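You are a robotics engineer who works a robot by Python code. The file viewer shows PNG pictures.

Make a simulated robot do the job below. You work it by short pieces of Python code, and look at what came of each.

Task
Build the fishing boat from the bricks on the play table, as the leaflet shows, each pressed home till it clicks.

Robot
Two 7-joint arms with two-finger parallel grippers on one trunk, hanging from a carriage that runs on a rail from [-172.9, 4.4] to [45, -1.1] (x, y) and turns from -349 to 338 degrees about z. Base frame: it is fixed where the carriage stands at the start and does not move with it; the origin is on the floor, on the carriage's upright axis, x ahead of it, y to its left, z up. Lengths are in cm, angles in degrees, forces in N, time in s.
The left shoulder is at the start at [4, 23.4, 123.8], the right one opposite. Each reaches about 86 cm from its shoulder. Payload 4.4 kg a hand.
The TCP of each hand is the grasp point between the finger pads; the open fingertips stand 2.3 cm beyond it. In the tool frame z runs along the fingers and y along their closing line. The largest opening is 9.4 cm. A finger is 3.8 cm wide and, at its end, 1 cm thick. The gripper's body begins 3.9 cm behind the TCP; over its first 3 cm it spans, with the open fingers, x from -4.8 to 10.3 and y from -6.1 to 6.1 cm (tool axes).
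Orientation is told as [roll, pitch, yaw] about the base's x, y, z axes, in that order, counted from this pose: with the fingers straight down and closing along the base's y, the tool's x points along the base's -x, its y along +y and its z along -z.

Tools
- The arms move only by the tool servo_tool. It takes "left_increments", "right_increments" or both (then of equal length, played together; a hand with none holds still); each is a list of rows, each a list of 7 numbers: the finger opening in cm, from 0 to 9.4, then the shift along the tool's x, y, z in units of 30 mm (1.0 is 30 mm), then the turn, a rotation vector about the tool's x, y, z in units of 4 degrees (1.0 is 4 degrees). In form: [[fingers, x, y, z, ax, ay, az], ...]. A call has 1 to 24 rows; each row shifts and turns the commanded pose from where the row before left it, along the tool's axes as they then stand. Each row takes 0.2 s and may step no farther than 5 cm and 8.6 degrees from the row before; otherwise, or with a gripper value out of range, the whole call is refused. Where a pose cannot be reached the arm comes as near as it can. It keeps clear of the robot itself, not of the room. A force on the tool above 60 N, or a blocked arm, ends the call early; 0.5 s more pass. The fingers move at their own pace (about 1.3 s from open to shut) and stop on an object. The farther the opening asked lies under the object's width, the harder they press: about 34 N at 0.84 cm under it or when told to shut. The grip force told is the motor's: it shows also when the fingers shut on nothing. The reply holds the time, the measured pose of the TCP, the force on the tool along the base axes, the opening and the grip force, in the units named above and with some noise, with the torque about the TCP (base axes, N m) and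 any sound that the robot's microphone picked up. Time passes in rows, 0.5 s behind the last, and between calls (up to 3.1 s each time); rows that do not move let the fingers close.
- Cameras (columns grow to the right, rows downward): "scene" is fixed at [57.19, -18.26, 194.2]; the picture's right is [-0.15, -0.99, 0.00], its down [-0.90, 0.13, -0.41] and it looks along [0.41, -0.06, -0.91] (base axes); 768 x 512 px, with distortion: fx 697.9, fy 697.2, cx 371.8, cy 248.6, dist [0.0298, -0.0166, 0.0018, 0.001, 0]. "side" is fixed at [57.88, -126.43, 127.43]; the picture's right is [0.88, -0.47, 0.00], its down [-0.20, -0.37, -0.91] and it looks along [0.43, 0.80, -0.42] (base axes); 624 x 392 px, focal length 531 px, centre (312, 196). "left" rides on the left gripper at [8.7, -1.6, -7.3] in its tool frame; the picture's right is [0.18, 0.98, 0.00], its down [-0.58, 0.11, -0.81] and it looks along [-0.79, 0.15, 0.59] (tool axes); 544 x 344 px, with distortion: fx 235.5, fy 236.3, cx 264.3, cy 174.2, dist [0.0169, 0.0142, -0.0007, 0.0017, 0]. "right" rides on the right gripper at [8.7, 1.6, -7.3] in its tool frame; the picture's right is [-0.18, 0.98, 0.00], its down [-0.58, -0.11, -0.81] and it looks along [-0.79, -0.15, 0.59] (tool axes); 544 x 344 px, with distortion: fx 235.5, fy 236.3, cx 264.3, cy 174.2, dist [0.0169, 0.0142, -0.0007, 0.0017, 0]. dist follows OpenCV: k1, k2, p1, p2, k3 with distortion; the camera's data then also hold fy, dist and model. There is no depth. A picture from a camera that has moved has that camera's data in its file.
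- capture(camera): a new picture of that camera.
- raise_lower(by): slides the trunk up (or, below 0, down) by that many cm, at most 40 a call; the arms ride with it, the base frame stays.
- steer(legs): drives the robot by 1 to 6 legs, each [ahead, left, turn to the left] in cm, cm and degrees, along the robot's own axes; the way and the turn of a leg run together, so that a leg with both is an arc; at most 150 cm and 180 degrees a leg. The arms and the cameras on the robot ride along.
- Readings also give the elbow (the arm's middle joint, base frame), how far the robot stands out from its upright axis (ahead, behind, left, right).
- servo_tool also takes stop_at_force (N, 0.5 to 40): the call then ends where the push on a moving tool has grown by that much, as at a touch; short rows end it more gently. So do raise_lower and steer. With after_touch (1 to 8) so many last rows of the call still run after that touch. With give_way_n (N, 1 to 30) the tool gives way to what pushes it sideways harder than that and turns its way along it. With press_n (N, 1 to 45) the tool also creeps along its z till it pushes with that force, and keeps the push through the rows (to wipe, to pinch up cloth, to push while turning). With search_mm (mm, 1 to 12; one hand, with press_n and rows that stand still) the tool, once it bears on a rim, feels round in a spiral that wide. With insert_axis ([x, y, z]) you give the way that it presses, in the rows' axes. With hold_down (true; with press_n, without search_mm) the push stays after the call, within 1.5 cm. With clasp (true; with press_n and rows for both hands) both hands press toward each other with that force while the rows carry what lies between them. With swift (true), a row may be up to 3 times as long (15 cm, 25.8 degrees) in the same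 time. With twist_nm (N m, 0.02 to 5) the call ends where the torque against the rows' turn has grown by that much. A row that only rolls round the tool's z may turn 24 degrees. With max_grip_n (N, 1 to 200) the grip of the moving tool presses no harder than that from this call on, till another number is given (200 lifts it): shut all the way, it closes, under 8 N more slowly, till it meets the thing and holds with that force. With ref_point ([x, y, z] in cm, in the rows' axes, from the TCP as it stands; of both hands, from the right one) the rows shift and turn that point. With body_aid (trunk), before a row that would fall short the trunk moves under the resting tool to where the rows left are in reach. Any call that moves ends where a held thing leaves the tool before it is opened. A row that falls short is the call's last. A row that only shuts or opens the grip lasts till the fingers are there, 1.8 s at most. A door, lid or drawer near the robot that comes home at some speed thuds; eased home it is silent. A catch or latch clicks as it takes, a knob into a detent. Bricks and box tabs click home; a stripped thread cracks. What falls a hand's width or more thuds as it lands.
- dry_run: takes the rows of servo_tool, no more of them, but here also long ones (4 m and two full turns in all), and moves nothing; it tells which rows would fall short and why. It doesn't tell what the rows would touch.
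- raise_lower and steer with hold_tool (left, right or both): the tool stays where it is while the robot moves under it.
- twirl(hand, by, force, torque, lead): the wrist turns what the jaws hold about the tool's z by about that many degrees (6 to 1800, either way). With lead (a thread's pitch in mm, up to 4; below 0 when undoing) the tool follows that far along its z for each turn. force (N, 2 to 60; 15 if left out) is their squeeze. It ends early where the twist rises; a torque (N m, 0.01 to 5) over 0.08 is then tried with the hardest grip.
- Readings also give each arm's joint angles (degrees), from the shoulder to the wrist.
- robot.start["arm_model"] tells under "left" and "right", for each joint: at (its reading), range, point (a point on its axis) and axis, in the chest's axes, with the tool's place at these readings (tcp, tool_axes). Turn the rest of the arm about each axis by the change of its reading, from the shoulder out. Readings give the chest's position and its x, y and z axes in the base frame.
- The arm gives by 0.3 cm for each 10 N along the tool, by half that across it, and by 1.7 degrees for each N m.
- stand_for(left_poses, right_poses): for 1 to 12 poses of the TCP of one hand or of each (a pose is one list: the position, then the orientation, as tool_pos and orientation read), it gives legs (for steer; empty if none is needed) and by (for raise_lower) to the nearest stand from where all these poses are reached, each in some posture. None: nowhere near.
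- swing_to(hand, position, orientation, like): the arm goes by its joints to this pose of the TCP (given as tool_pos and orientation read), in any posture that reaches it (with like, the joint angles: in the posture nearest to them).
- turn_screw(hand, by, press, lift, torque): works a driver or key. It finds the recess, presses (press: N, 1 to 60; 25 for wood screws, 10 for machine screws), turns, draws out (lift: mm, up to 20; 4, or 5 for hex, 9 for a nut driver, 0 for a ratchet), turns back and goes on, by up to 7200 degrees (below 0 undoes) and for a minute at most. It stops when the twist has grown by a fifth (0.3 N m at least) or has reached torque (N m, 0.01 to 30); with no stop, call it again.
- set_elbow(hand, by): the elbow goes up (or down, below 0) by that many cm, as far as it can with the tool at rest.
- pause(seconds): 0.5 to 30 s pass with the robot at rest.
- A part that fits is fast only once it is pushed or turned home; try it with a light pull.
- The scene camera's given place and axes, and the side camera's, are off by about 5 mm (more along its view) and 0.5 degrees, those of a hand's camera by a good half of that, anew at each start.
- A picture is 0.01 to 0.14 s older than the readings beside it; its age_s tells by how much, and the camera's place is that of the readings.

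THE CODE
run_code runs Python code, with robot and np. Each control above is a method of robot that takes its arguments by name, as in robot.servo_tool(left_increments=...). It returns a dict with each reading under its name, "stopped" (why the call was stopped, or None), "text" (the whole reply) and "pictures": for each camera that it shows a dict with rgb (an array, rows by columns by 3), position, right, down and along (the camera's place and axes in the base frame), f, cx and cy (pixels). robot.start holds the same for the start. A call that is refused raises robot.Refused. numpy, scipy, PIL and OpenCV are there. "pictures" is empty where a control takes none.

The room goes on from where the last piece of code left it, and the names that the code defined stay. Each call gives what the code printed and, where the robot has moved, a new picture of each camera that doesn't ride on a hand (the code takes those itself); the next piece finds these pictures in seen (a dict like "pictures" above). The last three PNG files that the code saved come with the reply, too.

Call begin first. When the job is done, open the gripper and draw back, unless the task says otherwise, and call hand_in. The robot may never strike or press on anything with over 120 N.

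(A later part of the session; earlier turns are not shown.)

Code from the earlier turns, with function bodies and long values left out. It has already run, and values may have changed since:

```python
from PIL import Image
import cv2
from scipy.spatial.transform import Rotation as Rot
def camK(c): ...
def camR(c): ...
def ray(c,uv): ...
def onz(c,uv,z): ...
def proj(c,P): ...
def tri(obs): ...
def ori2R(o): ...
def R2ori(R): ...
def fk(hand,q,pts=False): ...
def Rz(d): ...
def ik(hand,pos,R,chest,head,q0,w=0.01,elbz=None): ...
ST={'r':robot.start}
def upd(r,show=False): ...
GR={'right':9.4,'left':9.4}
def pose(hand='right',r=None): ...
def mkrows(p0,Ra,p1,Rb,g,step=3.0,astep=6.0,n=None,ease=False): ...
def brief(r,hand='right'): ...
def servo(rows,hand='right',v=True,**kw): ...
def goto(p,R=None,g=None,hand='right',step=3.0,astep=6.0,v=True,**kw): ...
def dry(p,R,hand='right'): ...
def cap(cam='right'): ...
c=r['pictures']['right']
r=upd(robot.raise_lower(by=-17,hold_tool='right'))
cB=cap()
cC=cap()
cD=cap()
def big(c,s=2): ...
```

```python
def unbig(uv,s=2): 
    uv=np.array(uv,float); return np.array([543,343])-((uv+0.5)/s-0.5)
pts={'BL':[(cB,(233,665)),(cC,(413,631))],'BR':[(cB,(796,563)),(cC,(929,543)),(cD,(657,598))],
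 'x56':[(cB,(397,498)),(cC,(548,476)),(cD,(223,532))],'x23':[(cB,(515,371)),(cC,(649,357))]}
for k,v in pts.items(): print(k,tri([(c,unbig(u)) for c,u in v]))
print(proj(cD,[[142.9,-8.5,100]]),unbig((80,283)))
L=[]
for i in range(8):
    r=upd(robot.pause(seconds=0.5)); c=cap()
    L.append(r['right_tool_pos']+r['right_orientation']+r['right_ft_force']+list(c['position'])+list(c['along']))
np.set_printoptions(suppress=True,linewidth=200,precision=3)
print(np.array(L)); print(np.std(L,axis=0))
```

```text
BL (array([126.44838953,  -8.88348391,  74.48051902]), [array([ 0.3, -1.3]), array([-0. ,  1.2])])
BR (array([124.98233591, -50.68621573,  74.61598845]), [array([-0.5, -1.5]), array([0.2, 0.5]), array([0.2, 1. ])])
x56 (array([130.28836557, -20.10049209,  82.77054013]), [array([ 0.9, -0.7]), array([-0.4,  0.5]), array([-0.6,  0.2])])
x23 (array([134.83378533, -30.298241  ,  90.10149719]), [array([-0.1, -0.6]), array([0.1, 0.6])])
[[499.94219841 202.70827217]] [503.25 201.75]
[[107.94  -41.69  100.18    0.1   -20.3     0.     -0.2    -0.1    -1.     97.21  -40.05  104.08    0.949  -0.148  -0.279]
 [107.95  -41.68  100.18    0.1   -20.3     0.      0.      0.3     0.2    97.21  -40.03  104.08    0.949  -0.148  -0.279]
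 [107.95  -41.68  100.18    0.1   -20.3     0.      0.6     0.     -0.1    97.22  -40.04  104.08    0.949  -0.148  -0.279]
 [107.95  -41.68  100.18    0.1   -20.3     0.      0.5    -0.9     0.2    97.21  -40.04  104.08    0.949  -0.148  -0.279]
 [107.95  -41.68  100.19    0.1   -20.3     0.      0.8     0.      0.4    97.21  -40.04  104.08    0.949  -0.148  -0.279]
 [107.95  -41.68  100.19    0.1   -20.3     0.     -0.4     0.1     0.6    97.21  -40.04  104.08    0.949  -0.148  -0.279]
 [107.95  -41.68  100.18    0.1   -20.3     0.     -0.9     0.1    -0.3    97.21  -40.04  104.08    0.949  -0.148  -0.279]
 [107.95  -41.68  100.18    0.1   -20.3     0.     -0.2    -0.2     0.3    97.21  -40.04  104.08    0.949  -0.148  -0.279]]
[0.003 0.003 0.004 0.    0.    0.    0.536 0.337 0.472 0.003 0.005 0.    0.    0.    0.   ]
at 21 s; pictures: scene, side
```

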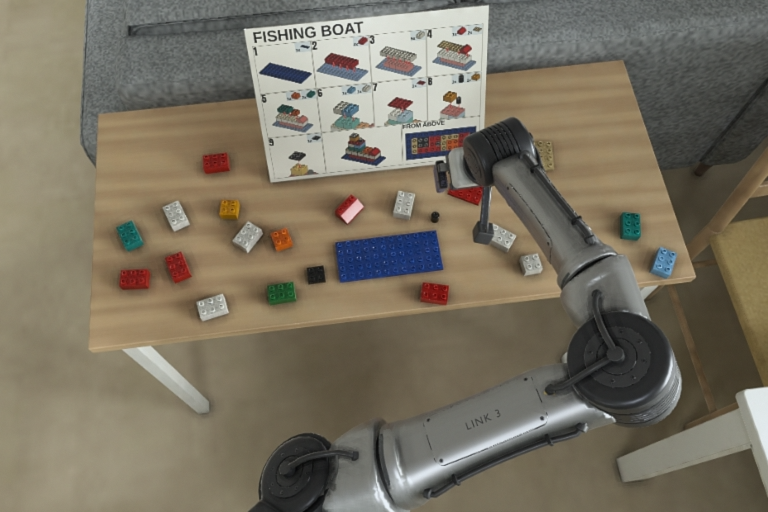

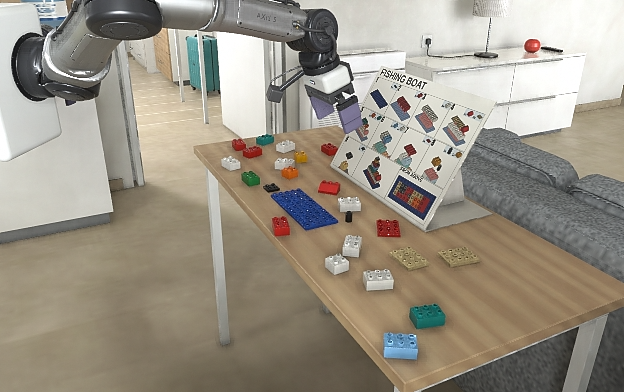

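```python
LB=np.array([126.45,-8.88,74.5]); LU=np.array([124.98,-50.69,74.5])-LB; LU/=np.linalg.norm(LU)
t=np.array([134.83,-30.3,90.1])-LB; LV=t-LU*(t@LU); LV/=np.linalg.norm(LV); LN=np.cross(LU,LV)
print(LU,LV,LN)
HANDPTS=np.array([[x,y,2.3] for x in(-1.9,1.9) for y in(-5.7,5.7)]+[[x,y,z] for x in(-4.8,10.3) for y in(-6.1,6.1) for z in(-3.9,-6.9)])
CAMP=np.array([8.7,1.6,-7.3])
def still(n=2,hand='right',v=False): return servo([[GR[hand],0,0,0,0,0,0]]*n,hand,v)
def rect(c,u0,v0,u1,v1,s=60):
    us=np.arange(u0,u1,1/s); vs=np.arange(v1,v0,-1/s)
    U,V=np.meshgrid(us,vs); P=LB+U[...,None]*LU+V[...,None]*LV
    m=proj(c,P.reshape(-1,3)).reshape(U.shape+(2,)).astype(np.float32)
    return cv2.remap(c['rgb'],m[...,0],m[...,1],cv2.INTER_CUBIC)
def leafpose(u,v,pitch=-20,clear=3.0):
    R=ori2R([0,pitch,-2]); Q=LB+u*LU+v*LV
    dv=np.array([-8.7,-1.6,9.3]); dv/=np.linalg.norm(dv); dw=R@dv
    for d in np.arange(14,30,0.25):
        tcp=Q-d*dw-R@CAMP
        if ((tcp+HANDPTS@R.T-LB)@LN).min()>=clear: break
    return tcp,R,d
LP={}
for name,(u,v) in {'8':(36,13.5),'4':(36,22),'3':(26,22),'2':(16,22),'1':(6,22),'5':(6,13.5),'6':(16,13.5),'7':(26,13.5)}.items():
    tcp,R,d=leafpose(u,v); print(name,np.round(tcp,1),d,dry(tcp,R))
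```

```text
[-0.035 -0.999  0.   ] [ 0.505 -0.018  0.863] [-0.863  0.03   0.505]
8 [127.2 -44.3  90.1] 17.5 every row is in reach
4 [131.5 -44.5  97.5] 17.5 every row is in reach
3 [131.9 -34.5  97.5] 17.5 every row is in reach
2 [132.2 -24.5  97.5] 17.5 every row is in reach
1 [132.6 -14.5  97.5] 17.5 every row is in reach
5 [128.3 -14.4  90.1] 17.5 every row is in reach
6 [127.9 -24.4  90.1] 17.5 every row is in reach
7 [127.6 -34.4  90.1] 17.5 every row is in reach
at 21 s; pictures: scene, side
```

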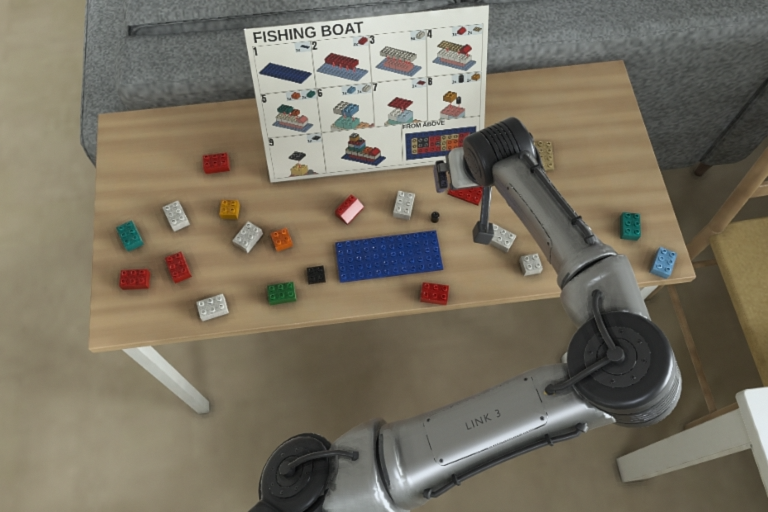

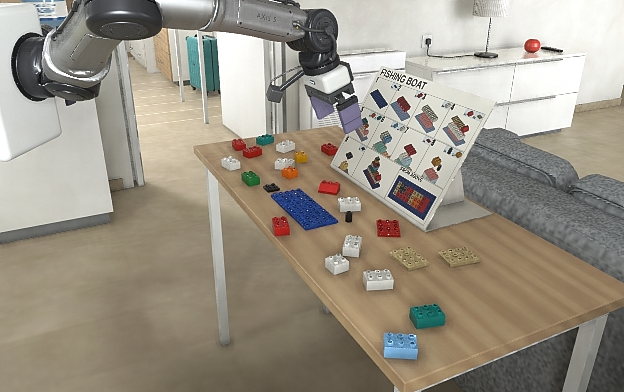

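```python
PAN={'8':(36,13.5),'4':(36,22),'3':(26,22),'2':(16,22),'1':(6,22),'5':(6,13.5),'6':(16,13.5),'7':(26,13.5),'9':(6,5.5),'F':(19,5.5),'T':(34,5.5)}
def capn(cam='right',n=3):
    cs=[cap(cam) for i in range(n)]
    c=dict(cs[-1]); c['rgb']=np.clip(np.round(np.mean([x['rgb'] for x in cs],axis=0)),0,255).astype(np.uint8); return c
def shoot(name):
    u,v=PAN[name]; tcp,R,d=leafpose(u,v)
    goto(tcp,R,step=2.0,v=False); r=still(3,v=True)
    LP[name]=capn()
def panel(name,w=5.6,s=80):
    u,v=PAN[name]; return rect(LP[name],u-w,v-4.8,u+w,v+4.8,s)
tcp,R,d=leafpose(36,22); goto(tcp+LN*6,R)
for n in '4321': shoot(n)
Image.fromarray(np.hstack([panel('1')[:760,:890],panel('2')[:760,:890]])).save('p12.png')
Image.fromarray(np.hstack([panel('3')[:760,:890],panel('4')[:760,:890]])).save('p34.png')
```

```text
t 22.4 pos [126.62, -44.62, 100.53] ori [-0.3, -19.9, -1.8] F [0.7, -0.7, -0.4] T [-0.02, -0.02, 0.01] w 9.41 0.0 q [48, 111, -61, 56, 107, -69, 1] elb [88.0, -41.0, 115.0] stop None ["right joints allow a turn about the tool's z of: [190.0, -170.0]"]
t 24.1 pos [131.57, -44.34, 97.51] ori [0.4, -20.0, -2.3] F [0.0, 0.6, 0.7] T [0.02, -0.04, -0.01] w 9.41 0.1 q [42, 98, -43, 36, 97, -74, -6] elb [94.0, -36.0, 110.0] stop None ["right joints allow a turn about the tool's z of: [180.0, -160.0]"]
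t 26.4 pos [131.72, -34.76, 97.61] ori [-0.3, -19.9, -1.8] F [-0.8, 0.9, 0.0] T [-0.02, -0.03, 0.06] w 9.41 0.0 q [41, 100, -44, 56, 93, -72, 13] elb [94.0, -37.0, 111.0] stop None ["right joints allow a turn about the tool's z of: [160.0, -180.0]"]
t 28.7 pos [131.8, -24.37, 97.22] ori [0.1, -20.1, -2.0] F [-0.3, 0.1, -0.8] T [0.02, 0.02, -0.02] w 9.41 0.0 q [40, 92, -34, 66, 80, -79, 27] elb [96.0, -35.0, 109.0] stop None ["right joints allow a turn about the tool's z of: [140.0, -200.0]"]
t 30.9 pos [132.85, -14.46, 97.52] ori [0.1, -20.1, -2.0] F [0.5, 0.8, 0.8] T [0.0, 0.03, 0.01] w 9.41 0.0 q [53, 77, -28, 66, 61, -92, 32] elb [99.0, -28.0, 103.0] stop None ["right joints allow a turn about the tool's z of: [200.0, -200.0]"]
at 31 s; pictures: scene, side, p12.png, p34.png
```

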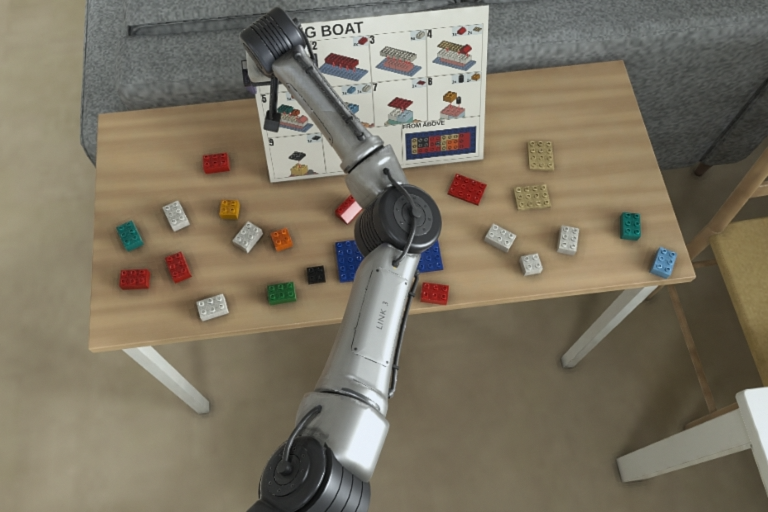

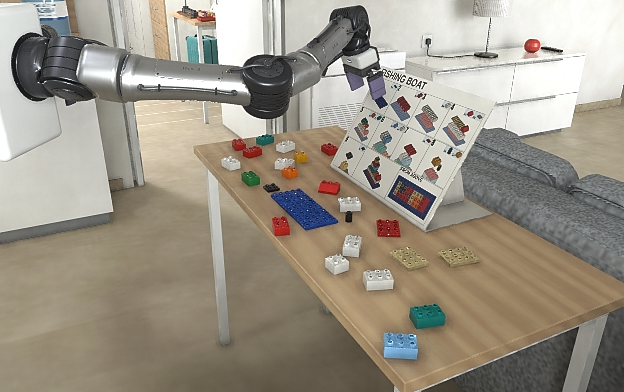

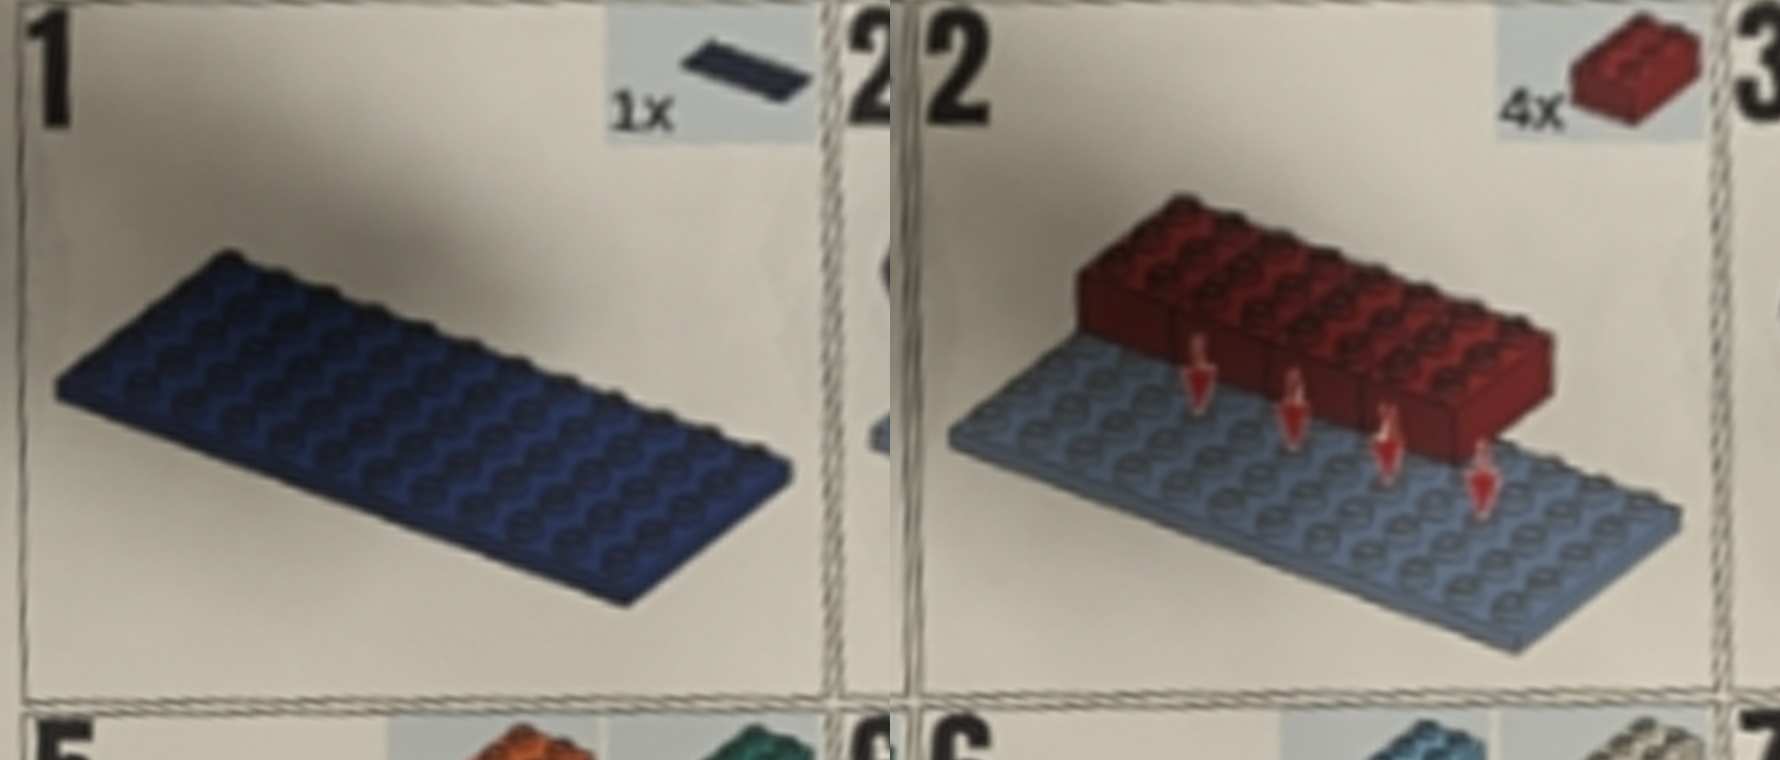

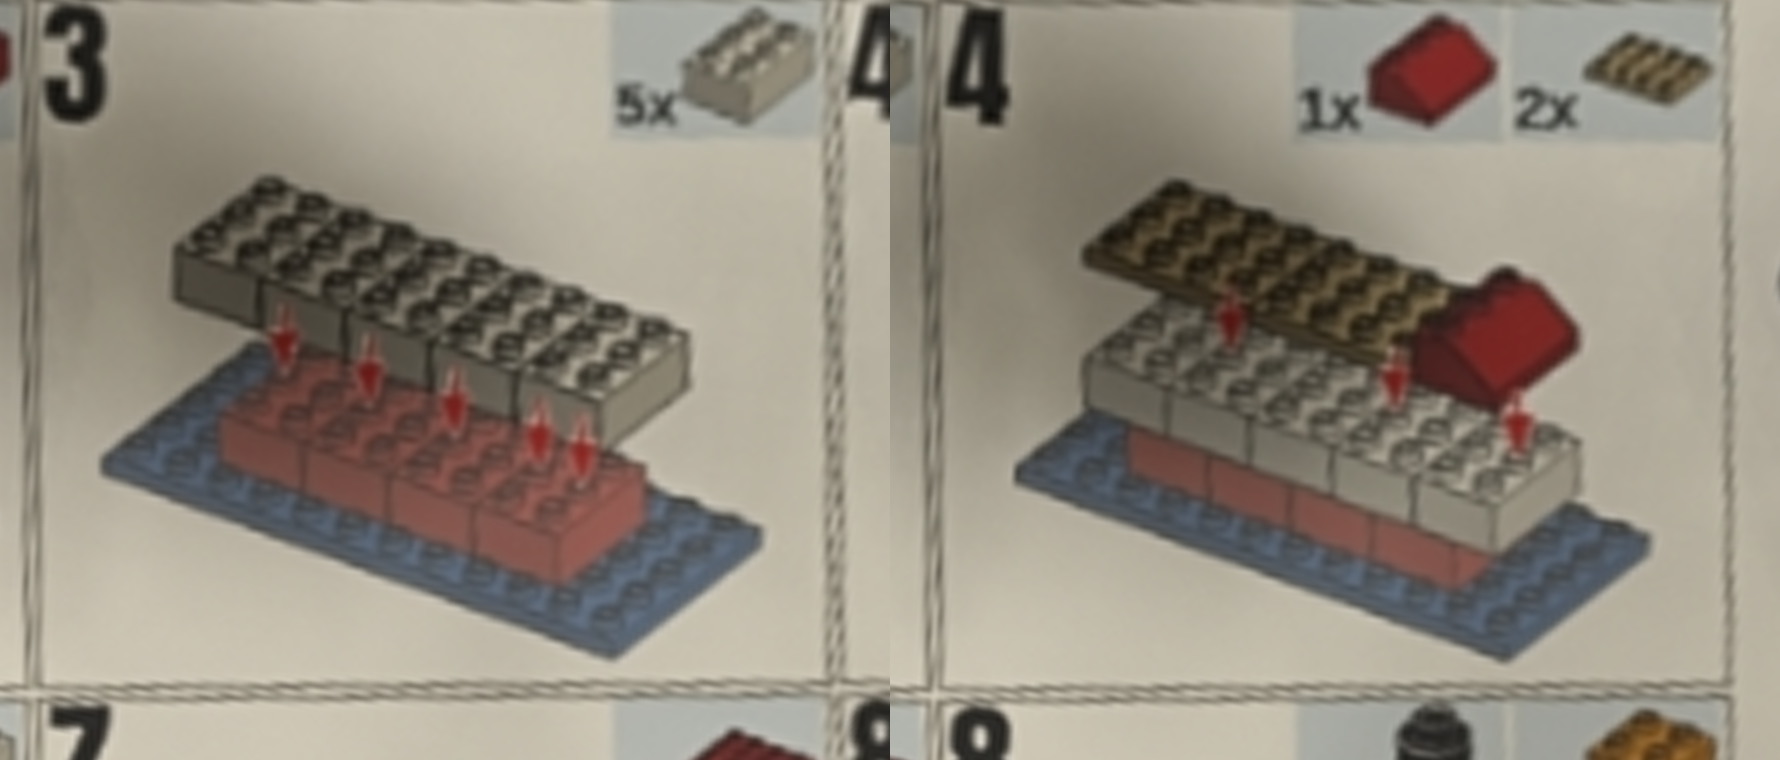

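```python
for n in '5678': shoot(n)
Image.fromarray(np.hstack([panel('5')[:760,:890],panel('6')[:760,:890]])).save('p56.png')
Image.fromarray(np.hstack([panel('7')[:760,:890],panel('8')[:760,:890]])).save('p78.png')
for n in 'TF9': print(leafpose(*PAN[n])[0])
```

```text
t 33.1 pos [128.2, -14.5, 89.93] ori [0.1, -20.1, -2.0] F [0.1, 0.3, 0.1] T [0.01, 0.0, 0.0] w 9.41 0.1 q [31, 89, -33, 81, 75, -74, 47] elb [97.0, -34.0, 106.0] stop None ["right joints allow a turn about the tool's z of: [120.0, -210.0]"]
t 35.2 pos [127.57, -24.23, 90.3] ori [-0.3, -20.1, -2.3] F [-1.0, -0.1, -0.9] T [0.0, 0.0, 0.0] w 9.41 0.1 q [28, 104, -47, 80, 93, -58, 38] elb [93.0, -37.0, 114.0] stop None ["right joints allow a turn about the tool's z of: [130.0, -210.0]"]
t 37.5 pos [127.96, -34.39, 90.04] ori [0.3, -19.6, -2.0] F [0.2, -0.3, -0.9] T [0.03, -0.01, -0.01] w 9.41 0.1 q [33, 107, -62, 70, 108, -52, 18] elb [92.0, -39.0, 115.0] stop None ["right joints allow a turn about the tool's z of: [160.0, -190.0]"]
t 39.7 pos [127.01, -44.56, 90.0] ori [-0.3, -20.0, -1.7] F [0.4, 0.9, 0.1] T [0.02, -0.02, 0.0] w 9.41 0.0 q [41, 108, -75, 58, 120, -52, -1] elb [91.0, -40.0, 114.0] stop None ["right joints allow a turn about the tool's z of: [190.0, -170.0]"]
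[123.243 -42.208  83.221]
[123.77  -27.217  83.221]
[124.227 -14.225  83.221]
at 40 s; pictures: scene, side, p56.png, p78.png
```

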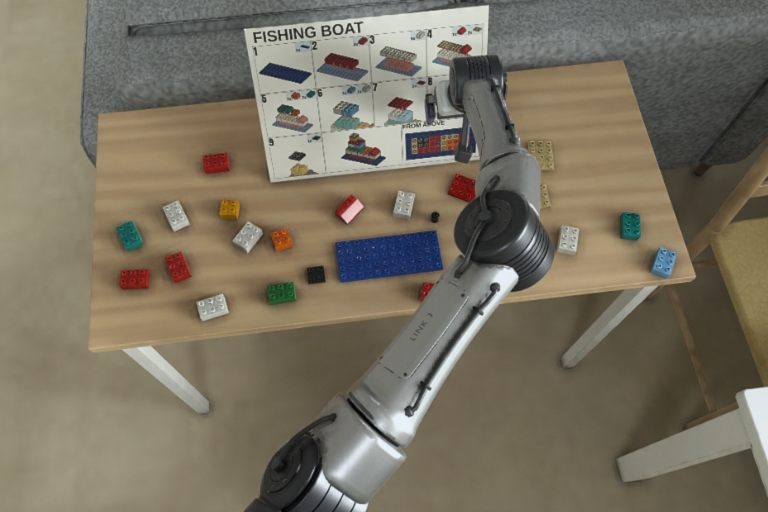

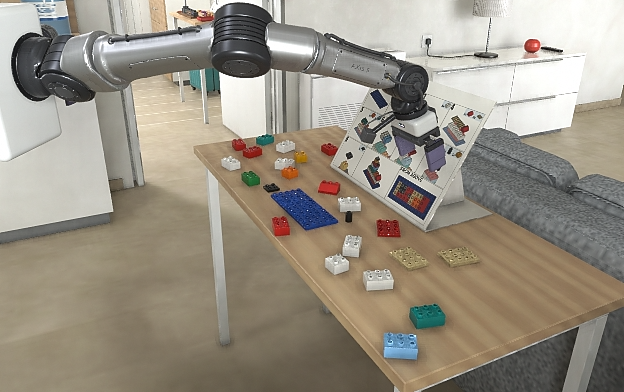

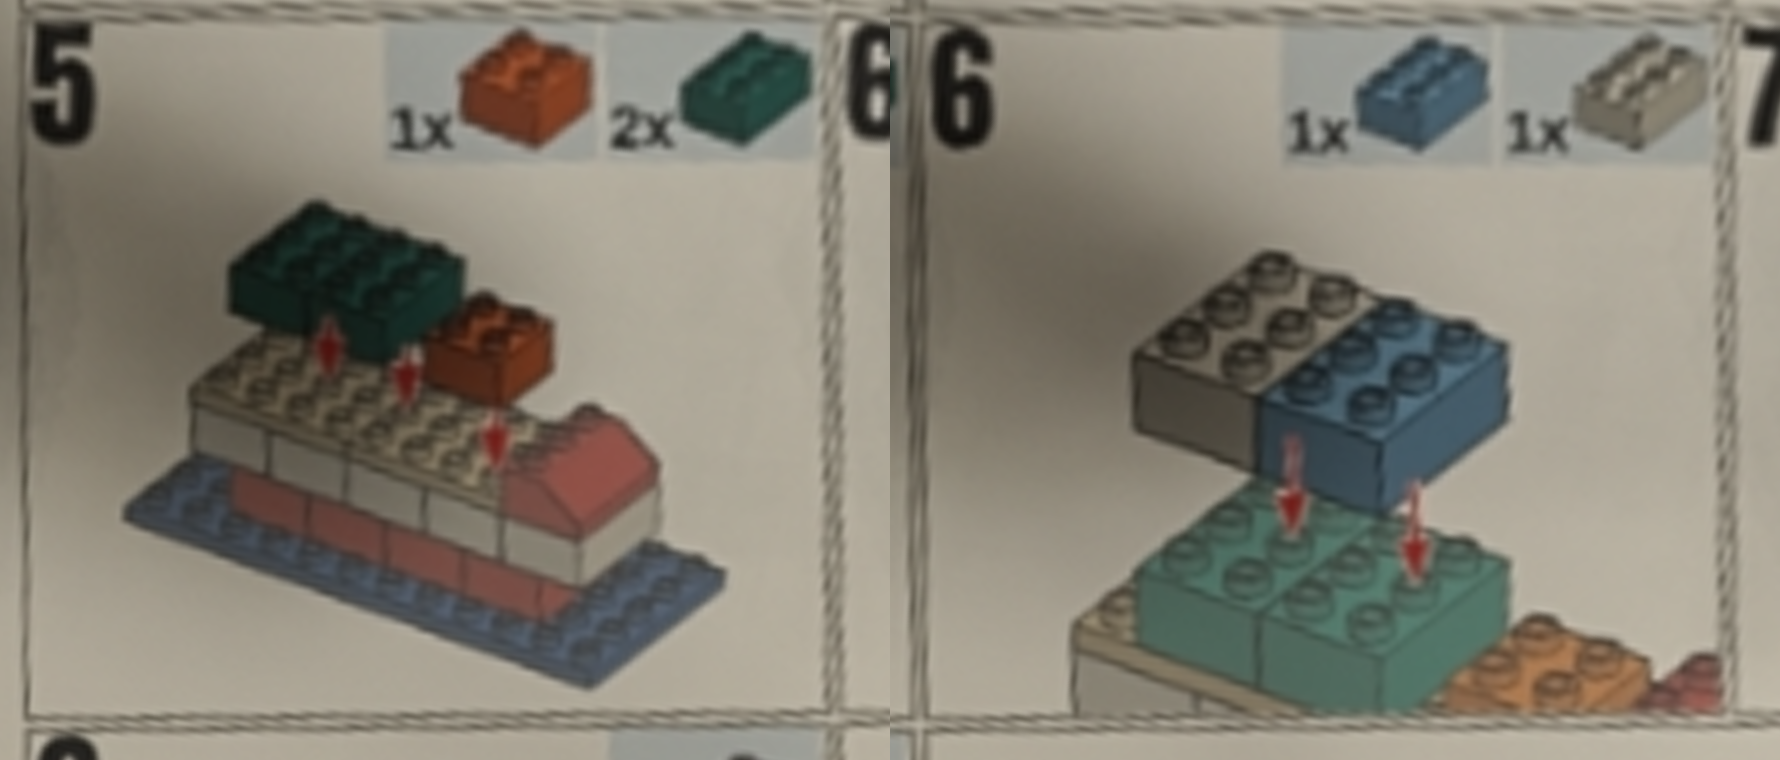

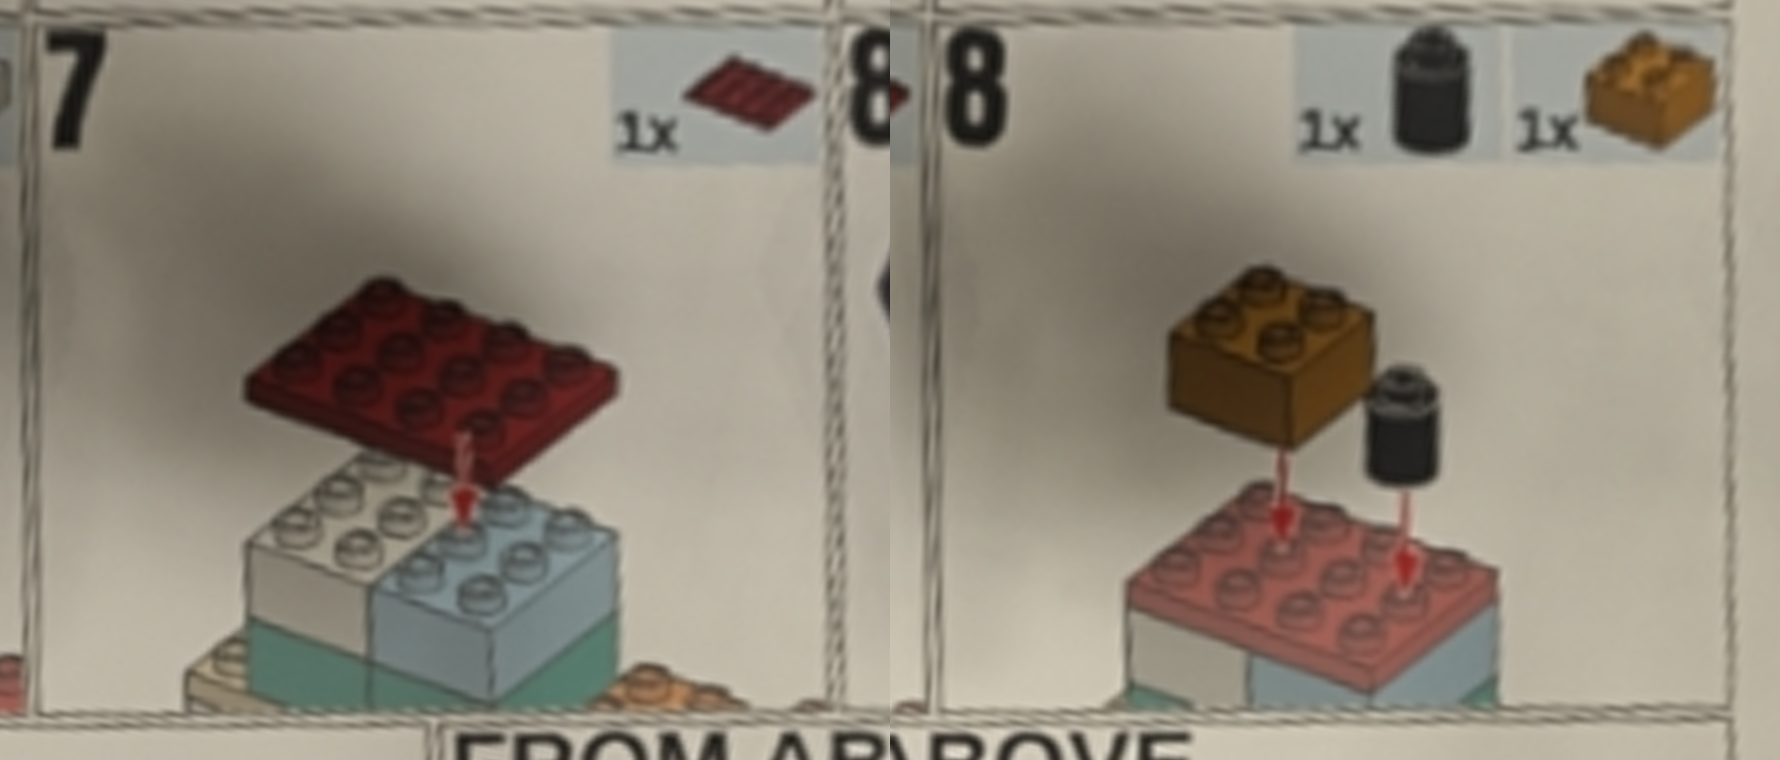

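```python
for n in 'TF9': shoot(n)
Image.fromarray(rect(LP['T'],25,0.3,42,10,90)).save('pT.png')
Image.fromarray(np.hstack([panel('9')[:760,:890],panel('F',w=6)[:760,:950]])).save('p9F.png')
goto([112,-20,95],[0,0,0])
```

```text
t 41.9 pos [123.73, -42.09, 83.29] ori [0.2, -20.1, -1.9] F [0.8, 0.5, -0.4] T [-0.01, -0.02, 0.01] w 9.41 0.0 q [41, 110, -86, 71, 120, -38, 6] elb [90.0, -41.0, 114.0] stop None ["right joints allow a turn about the tool's z of: [190.0, -180.0]"]
t 44.6 pos [123.63, -27.04, 83.29] ori [-0.2, -20.2, -2.1] F [-0.3, 0.3, 0.0] T [-0.03, -0.01, 0.02] w 9.41 0.0 q [25, 108, -62, 87, 95, -41, 42] elb [92.0, -38.0, 115.0] stop None ["right joints allow a turn about the tool's z of: [130.0, -210.0]"]
t 47.3 pos [123.94, -14.22, 83.21] ori [-0.2, -20.2, -2.1] F [0.0, -0.2, 0.0] T [0.0, 0.01, 0.02] w 9.41 0.1 q [25, 94, -43, 91, 76, -60, 58] elb [96.0, -35.0, 109.0] stop None ["right joints allow a turn about the tool's z of: [110.0, -230.0]"]
t 49.0 pos [112.41, -20.07, 94.86] ori [0.3, 0.5, 0.3] F [0.8, 0.8, 0.8] T [0.03, 0.0, 0.02] w 9.41 0.0 q [32, 118, -50, 105, 110, -71, 43] elb [88.0, -39.0, 121.0] stop None ["right joints allow a turn about the tool's z of: [160.0, -220.0]"]
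at 49 s; pictures: scene, side, pT.png, p9F.png
```

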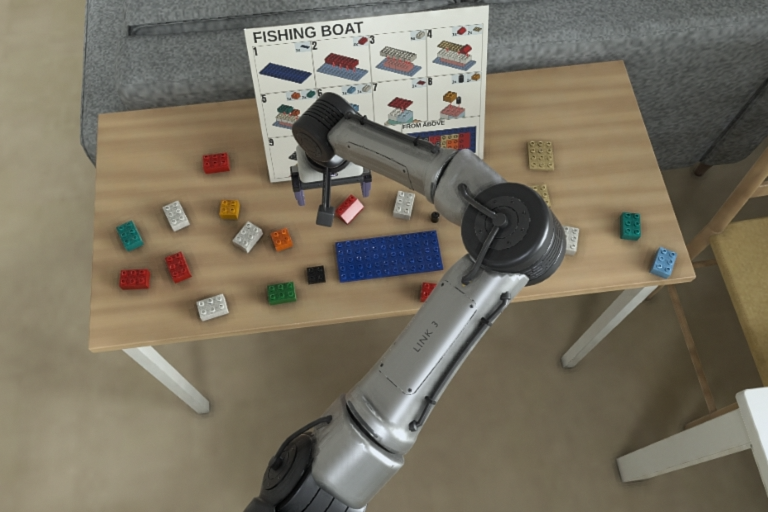

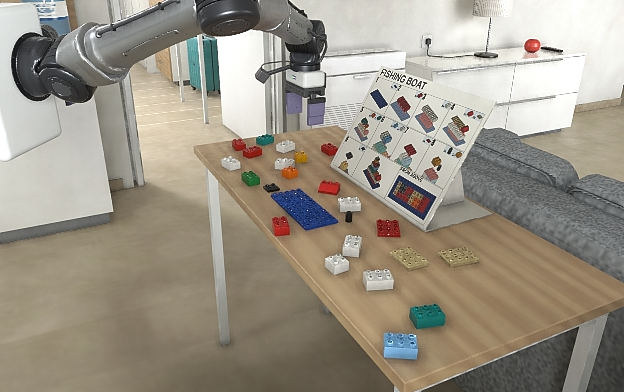

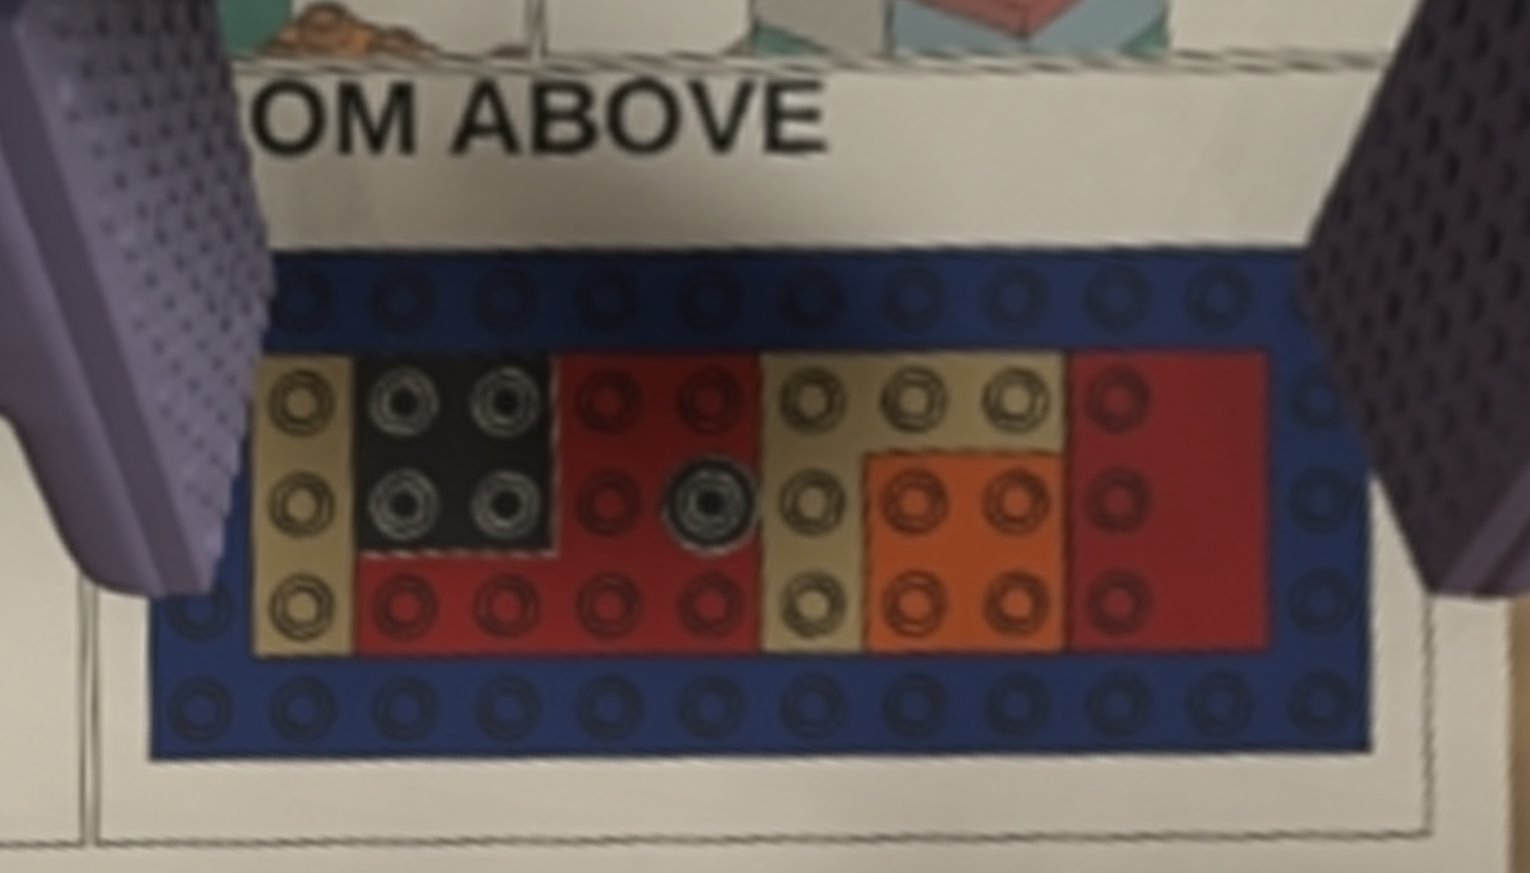

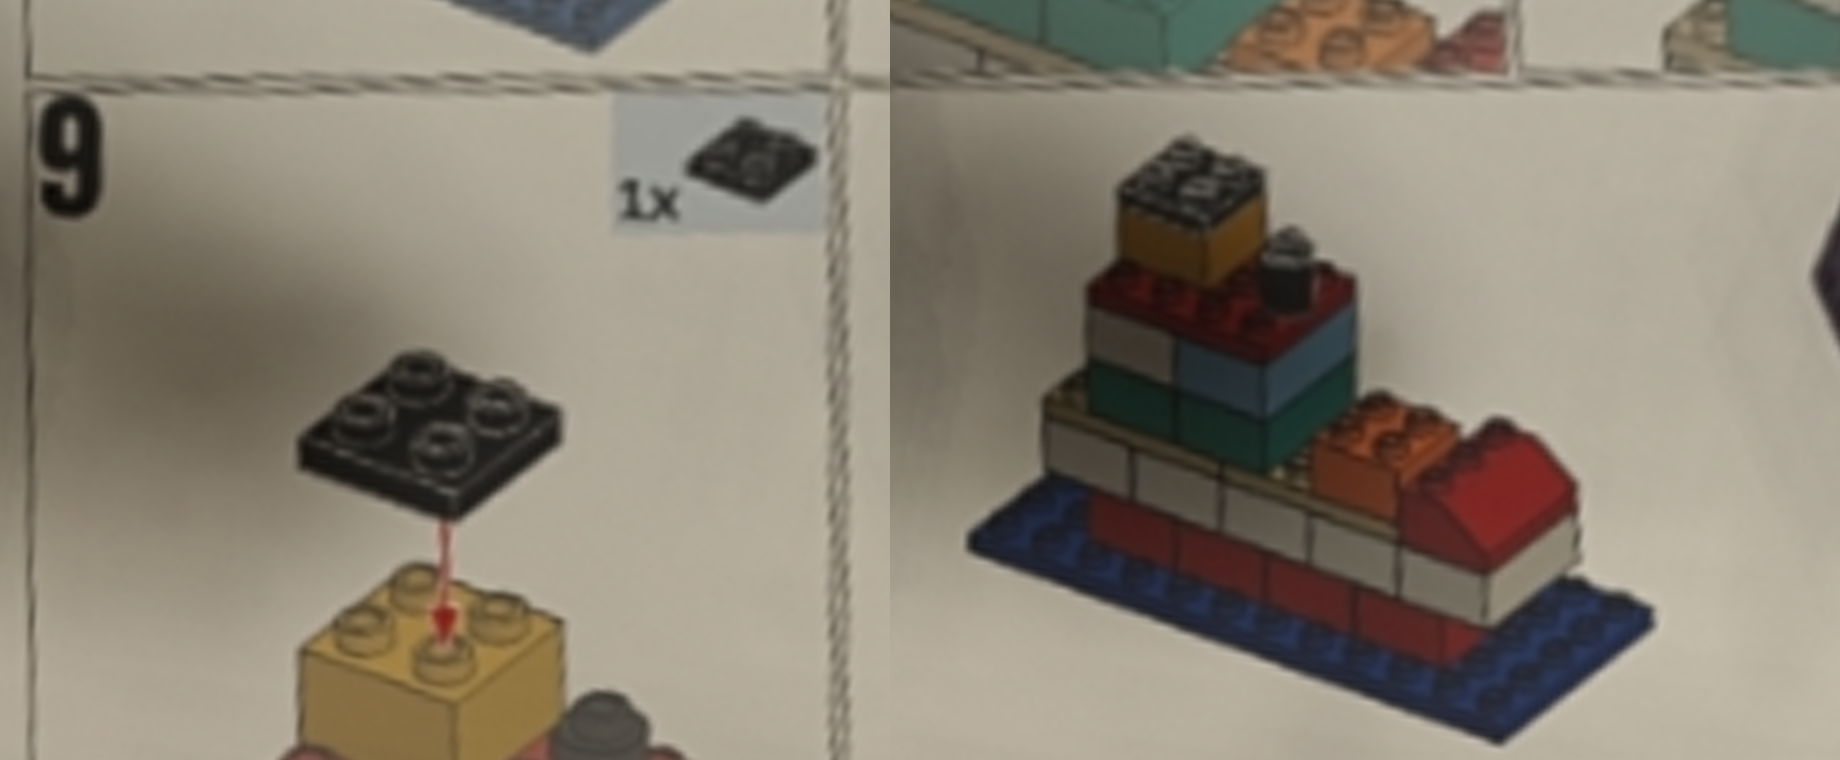

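```python
def snap(n=2):
    r=still(3); c=capn('right',n); c['tp'],c['tR']=pose(); c['q']=r['right_joint angles']; c['w']=r['right_gripper_width']; return c
def lookpose(Q,yaw,d=16,pitch=0,roll=0,dv=(-8.7,-1.6,12.0)):
    R=Rz(yaw)@ori2R([roll,pitch,0]); dv=np.array(dv,float); dv/=np.linalg.norm(dv)
    return np.array(Q,float)-d*(R@dv)-R@CAMP,R
CAL=[]
B0=np.array([108,-28.9,74.8])
for yaw,d,pitch in [(0,22,0),(45,20,0),(90,20,0)]:
    p,R=lookpose(B0,yaw,d,pitch); goto(p,R); CAL.append(snap())
big(CAL[0],3).save('b.png'); big(CAL[2],3).save('c.png')
```

```text
t 50.7 pos [103.56, -28.25, 85.39] ori [0.2, -0.2, -0.2] F [0.2, -0.5, -0.2] T [0.01, 0.01, -0.03] w 9.41 0.0 q [37, 126, -79, 118, 104, -47, 41] elb [83.0, -42.0, 123.0] stop None ["right joints allow a turn about the tool's z of: [180.0, -210.0]"]
t 53.4 pos [105.67, -30.63, 83.53] ori [0.0, 0.1, 45.2] F [-0.4, 0.5, 0.1] T [-0.04, 0.02, 0.01] w 9.41 0.1 q [42, 123, -83, 112, 103, -50, -9] elb [83.0, -43.0, 120.0] stop None ["right joints allow a turn about the tool's z of: [220.0, -160.0]"]
t 56.0 pos [107.39, -31.99, 83.69] ori [0.2, 0.1, 90.0] F [-0.4, -0.5, 0.2] T [0.02, 0.0, 0.03] w 9.41 0.0 q [48, 122, -85, 107, 103, -54, -57] elb [83.0, -44.0, 119.0] stop None ["right joints allow a turn about the tool's z of: [270.0, -110.0]"]
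at 57 s; pictures: scene, side, b.png, c.png
```

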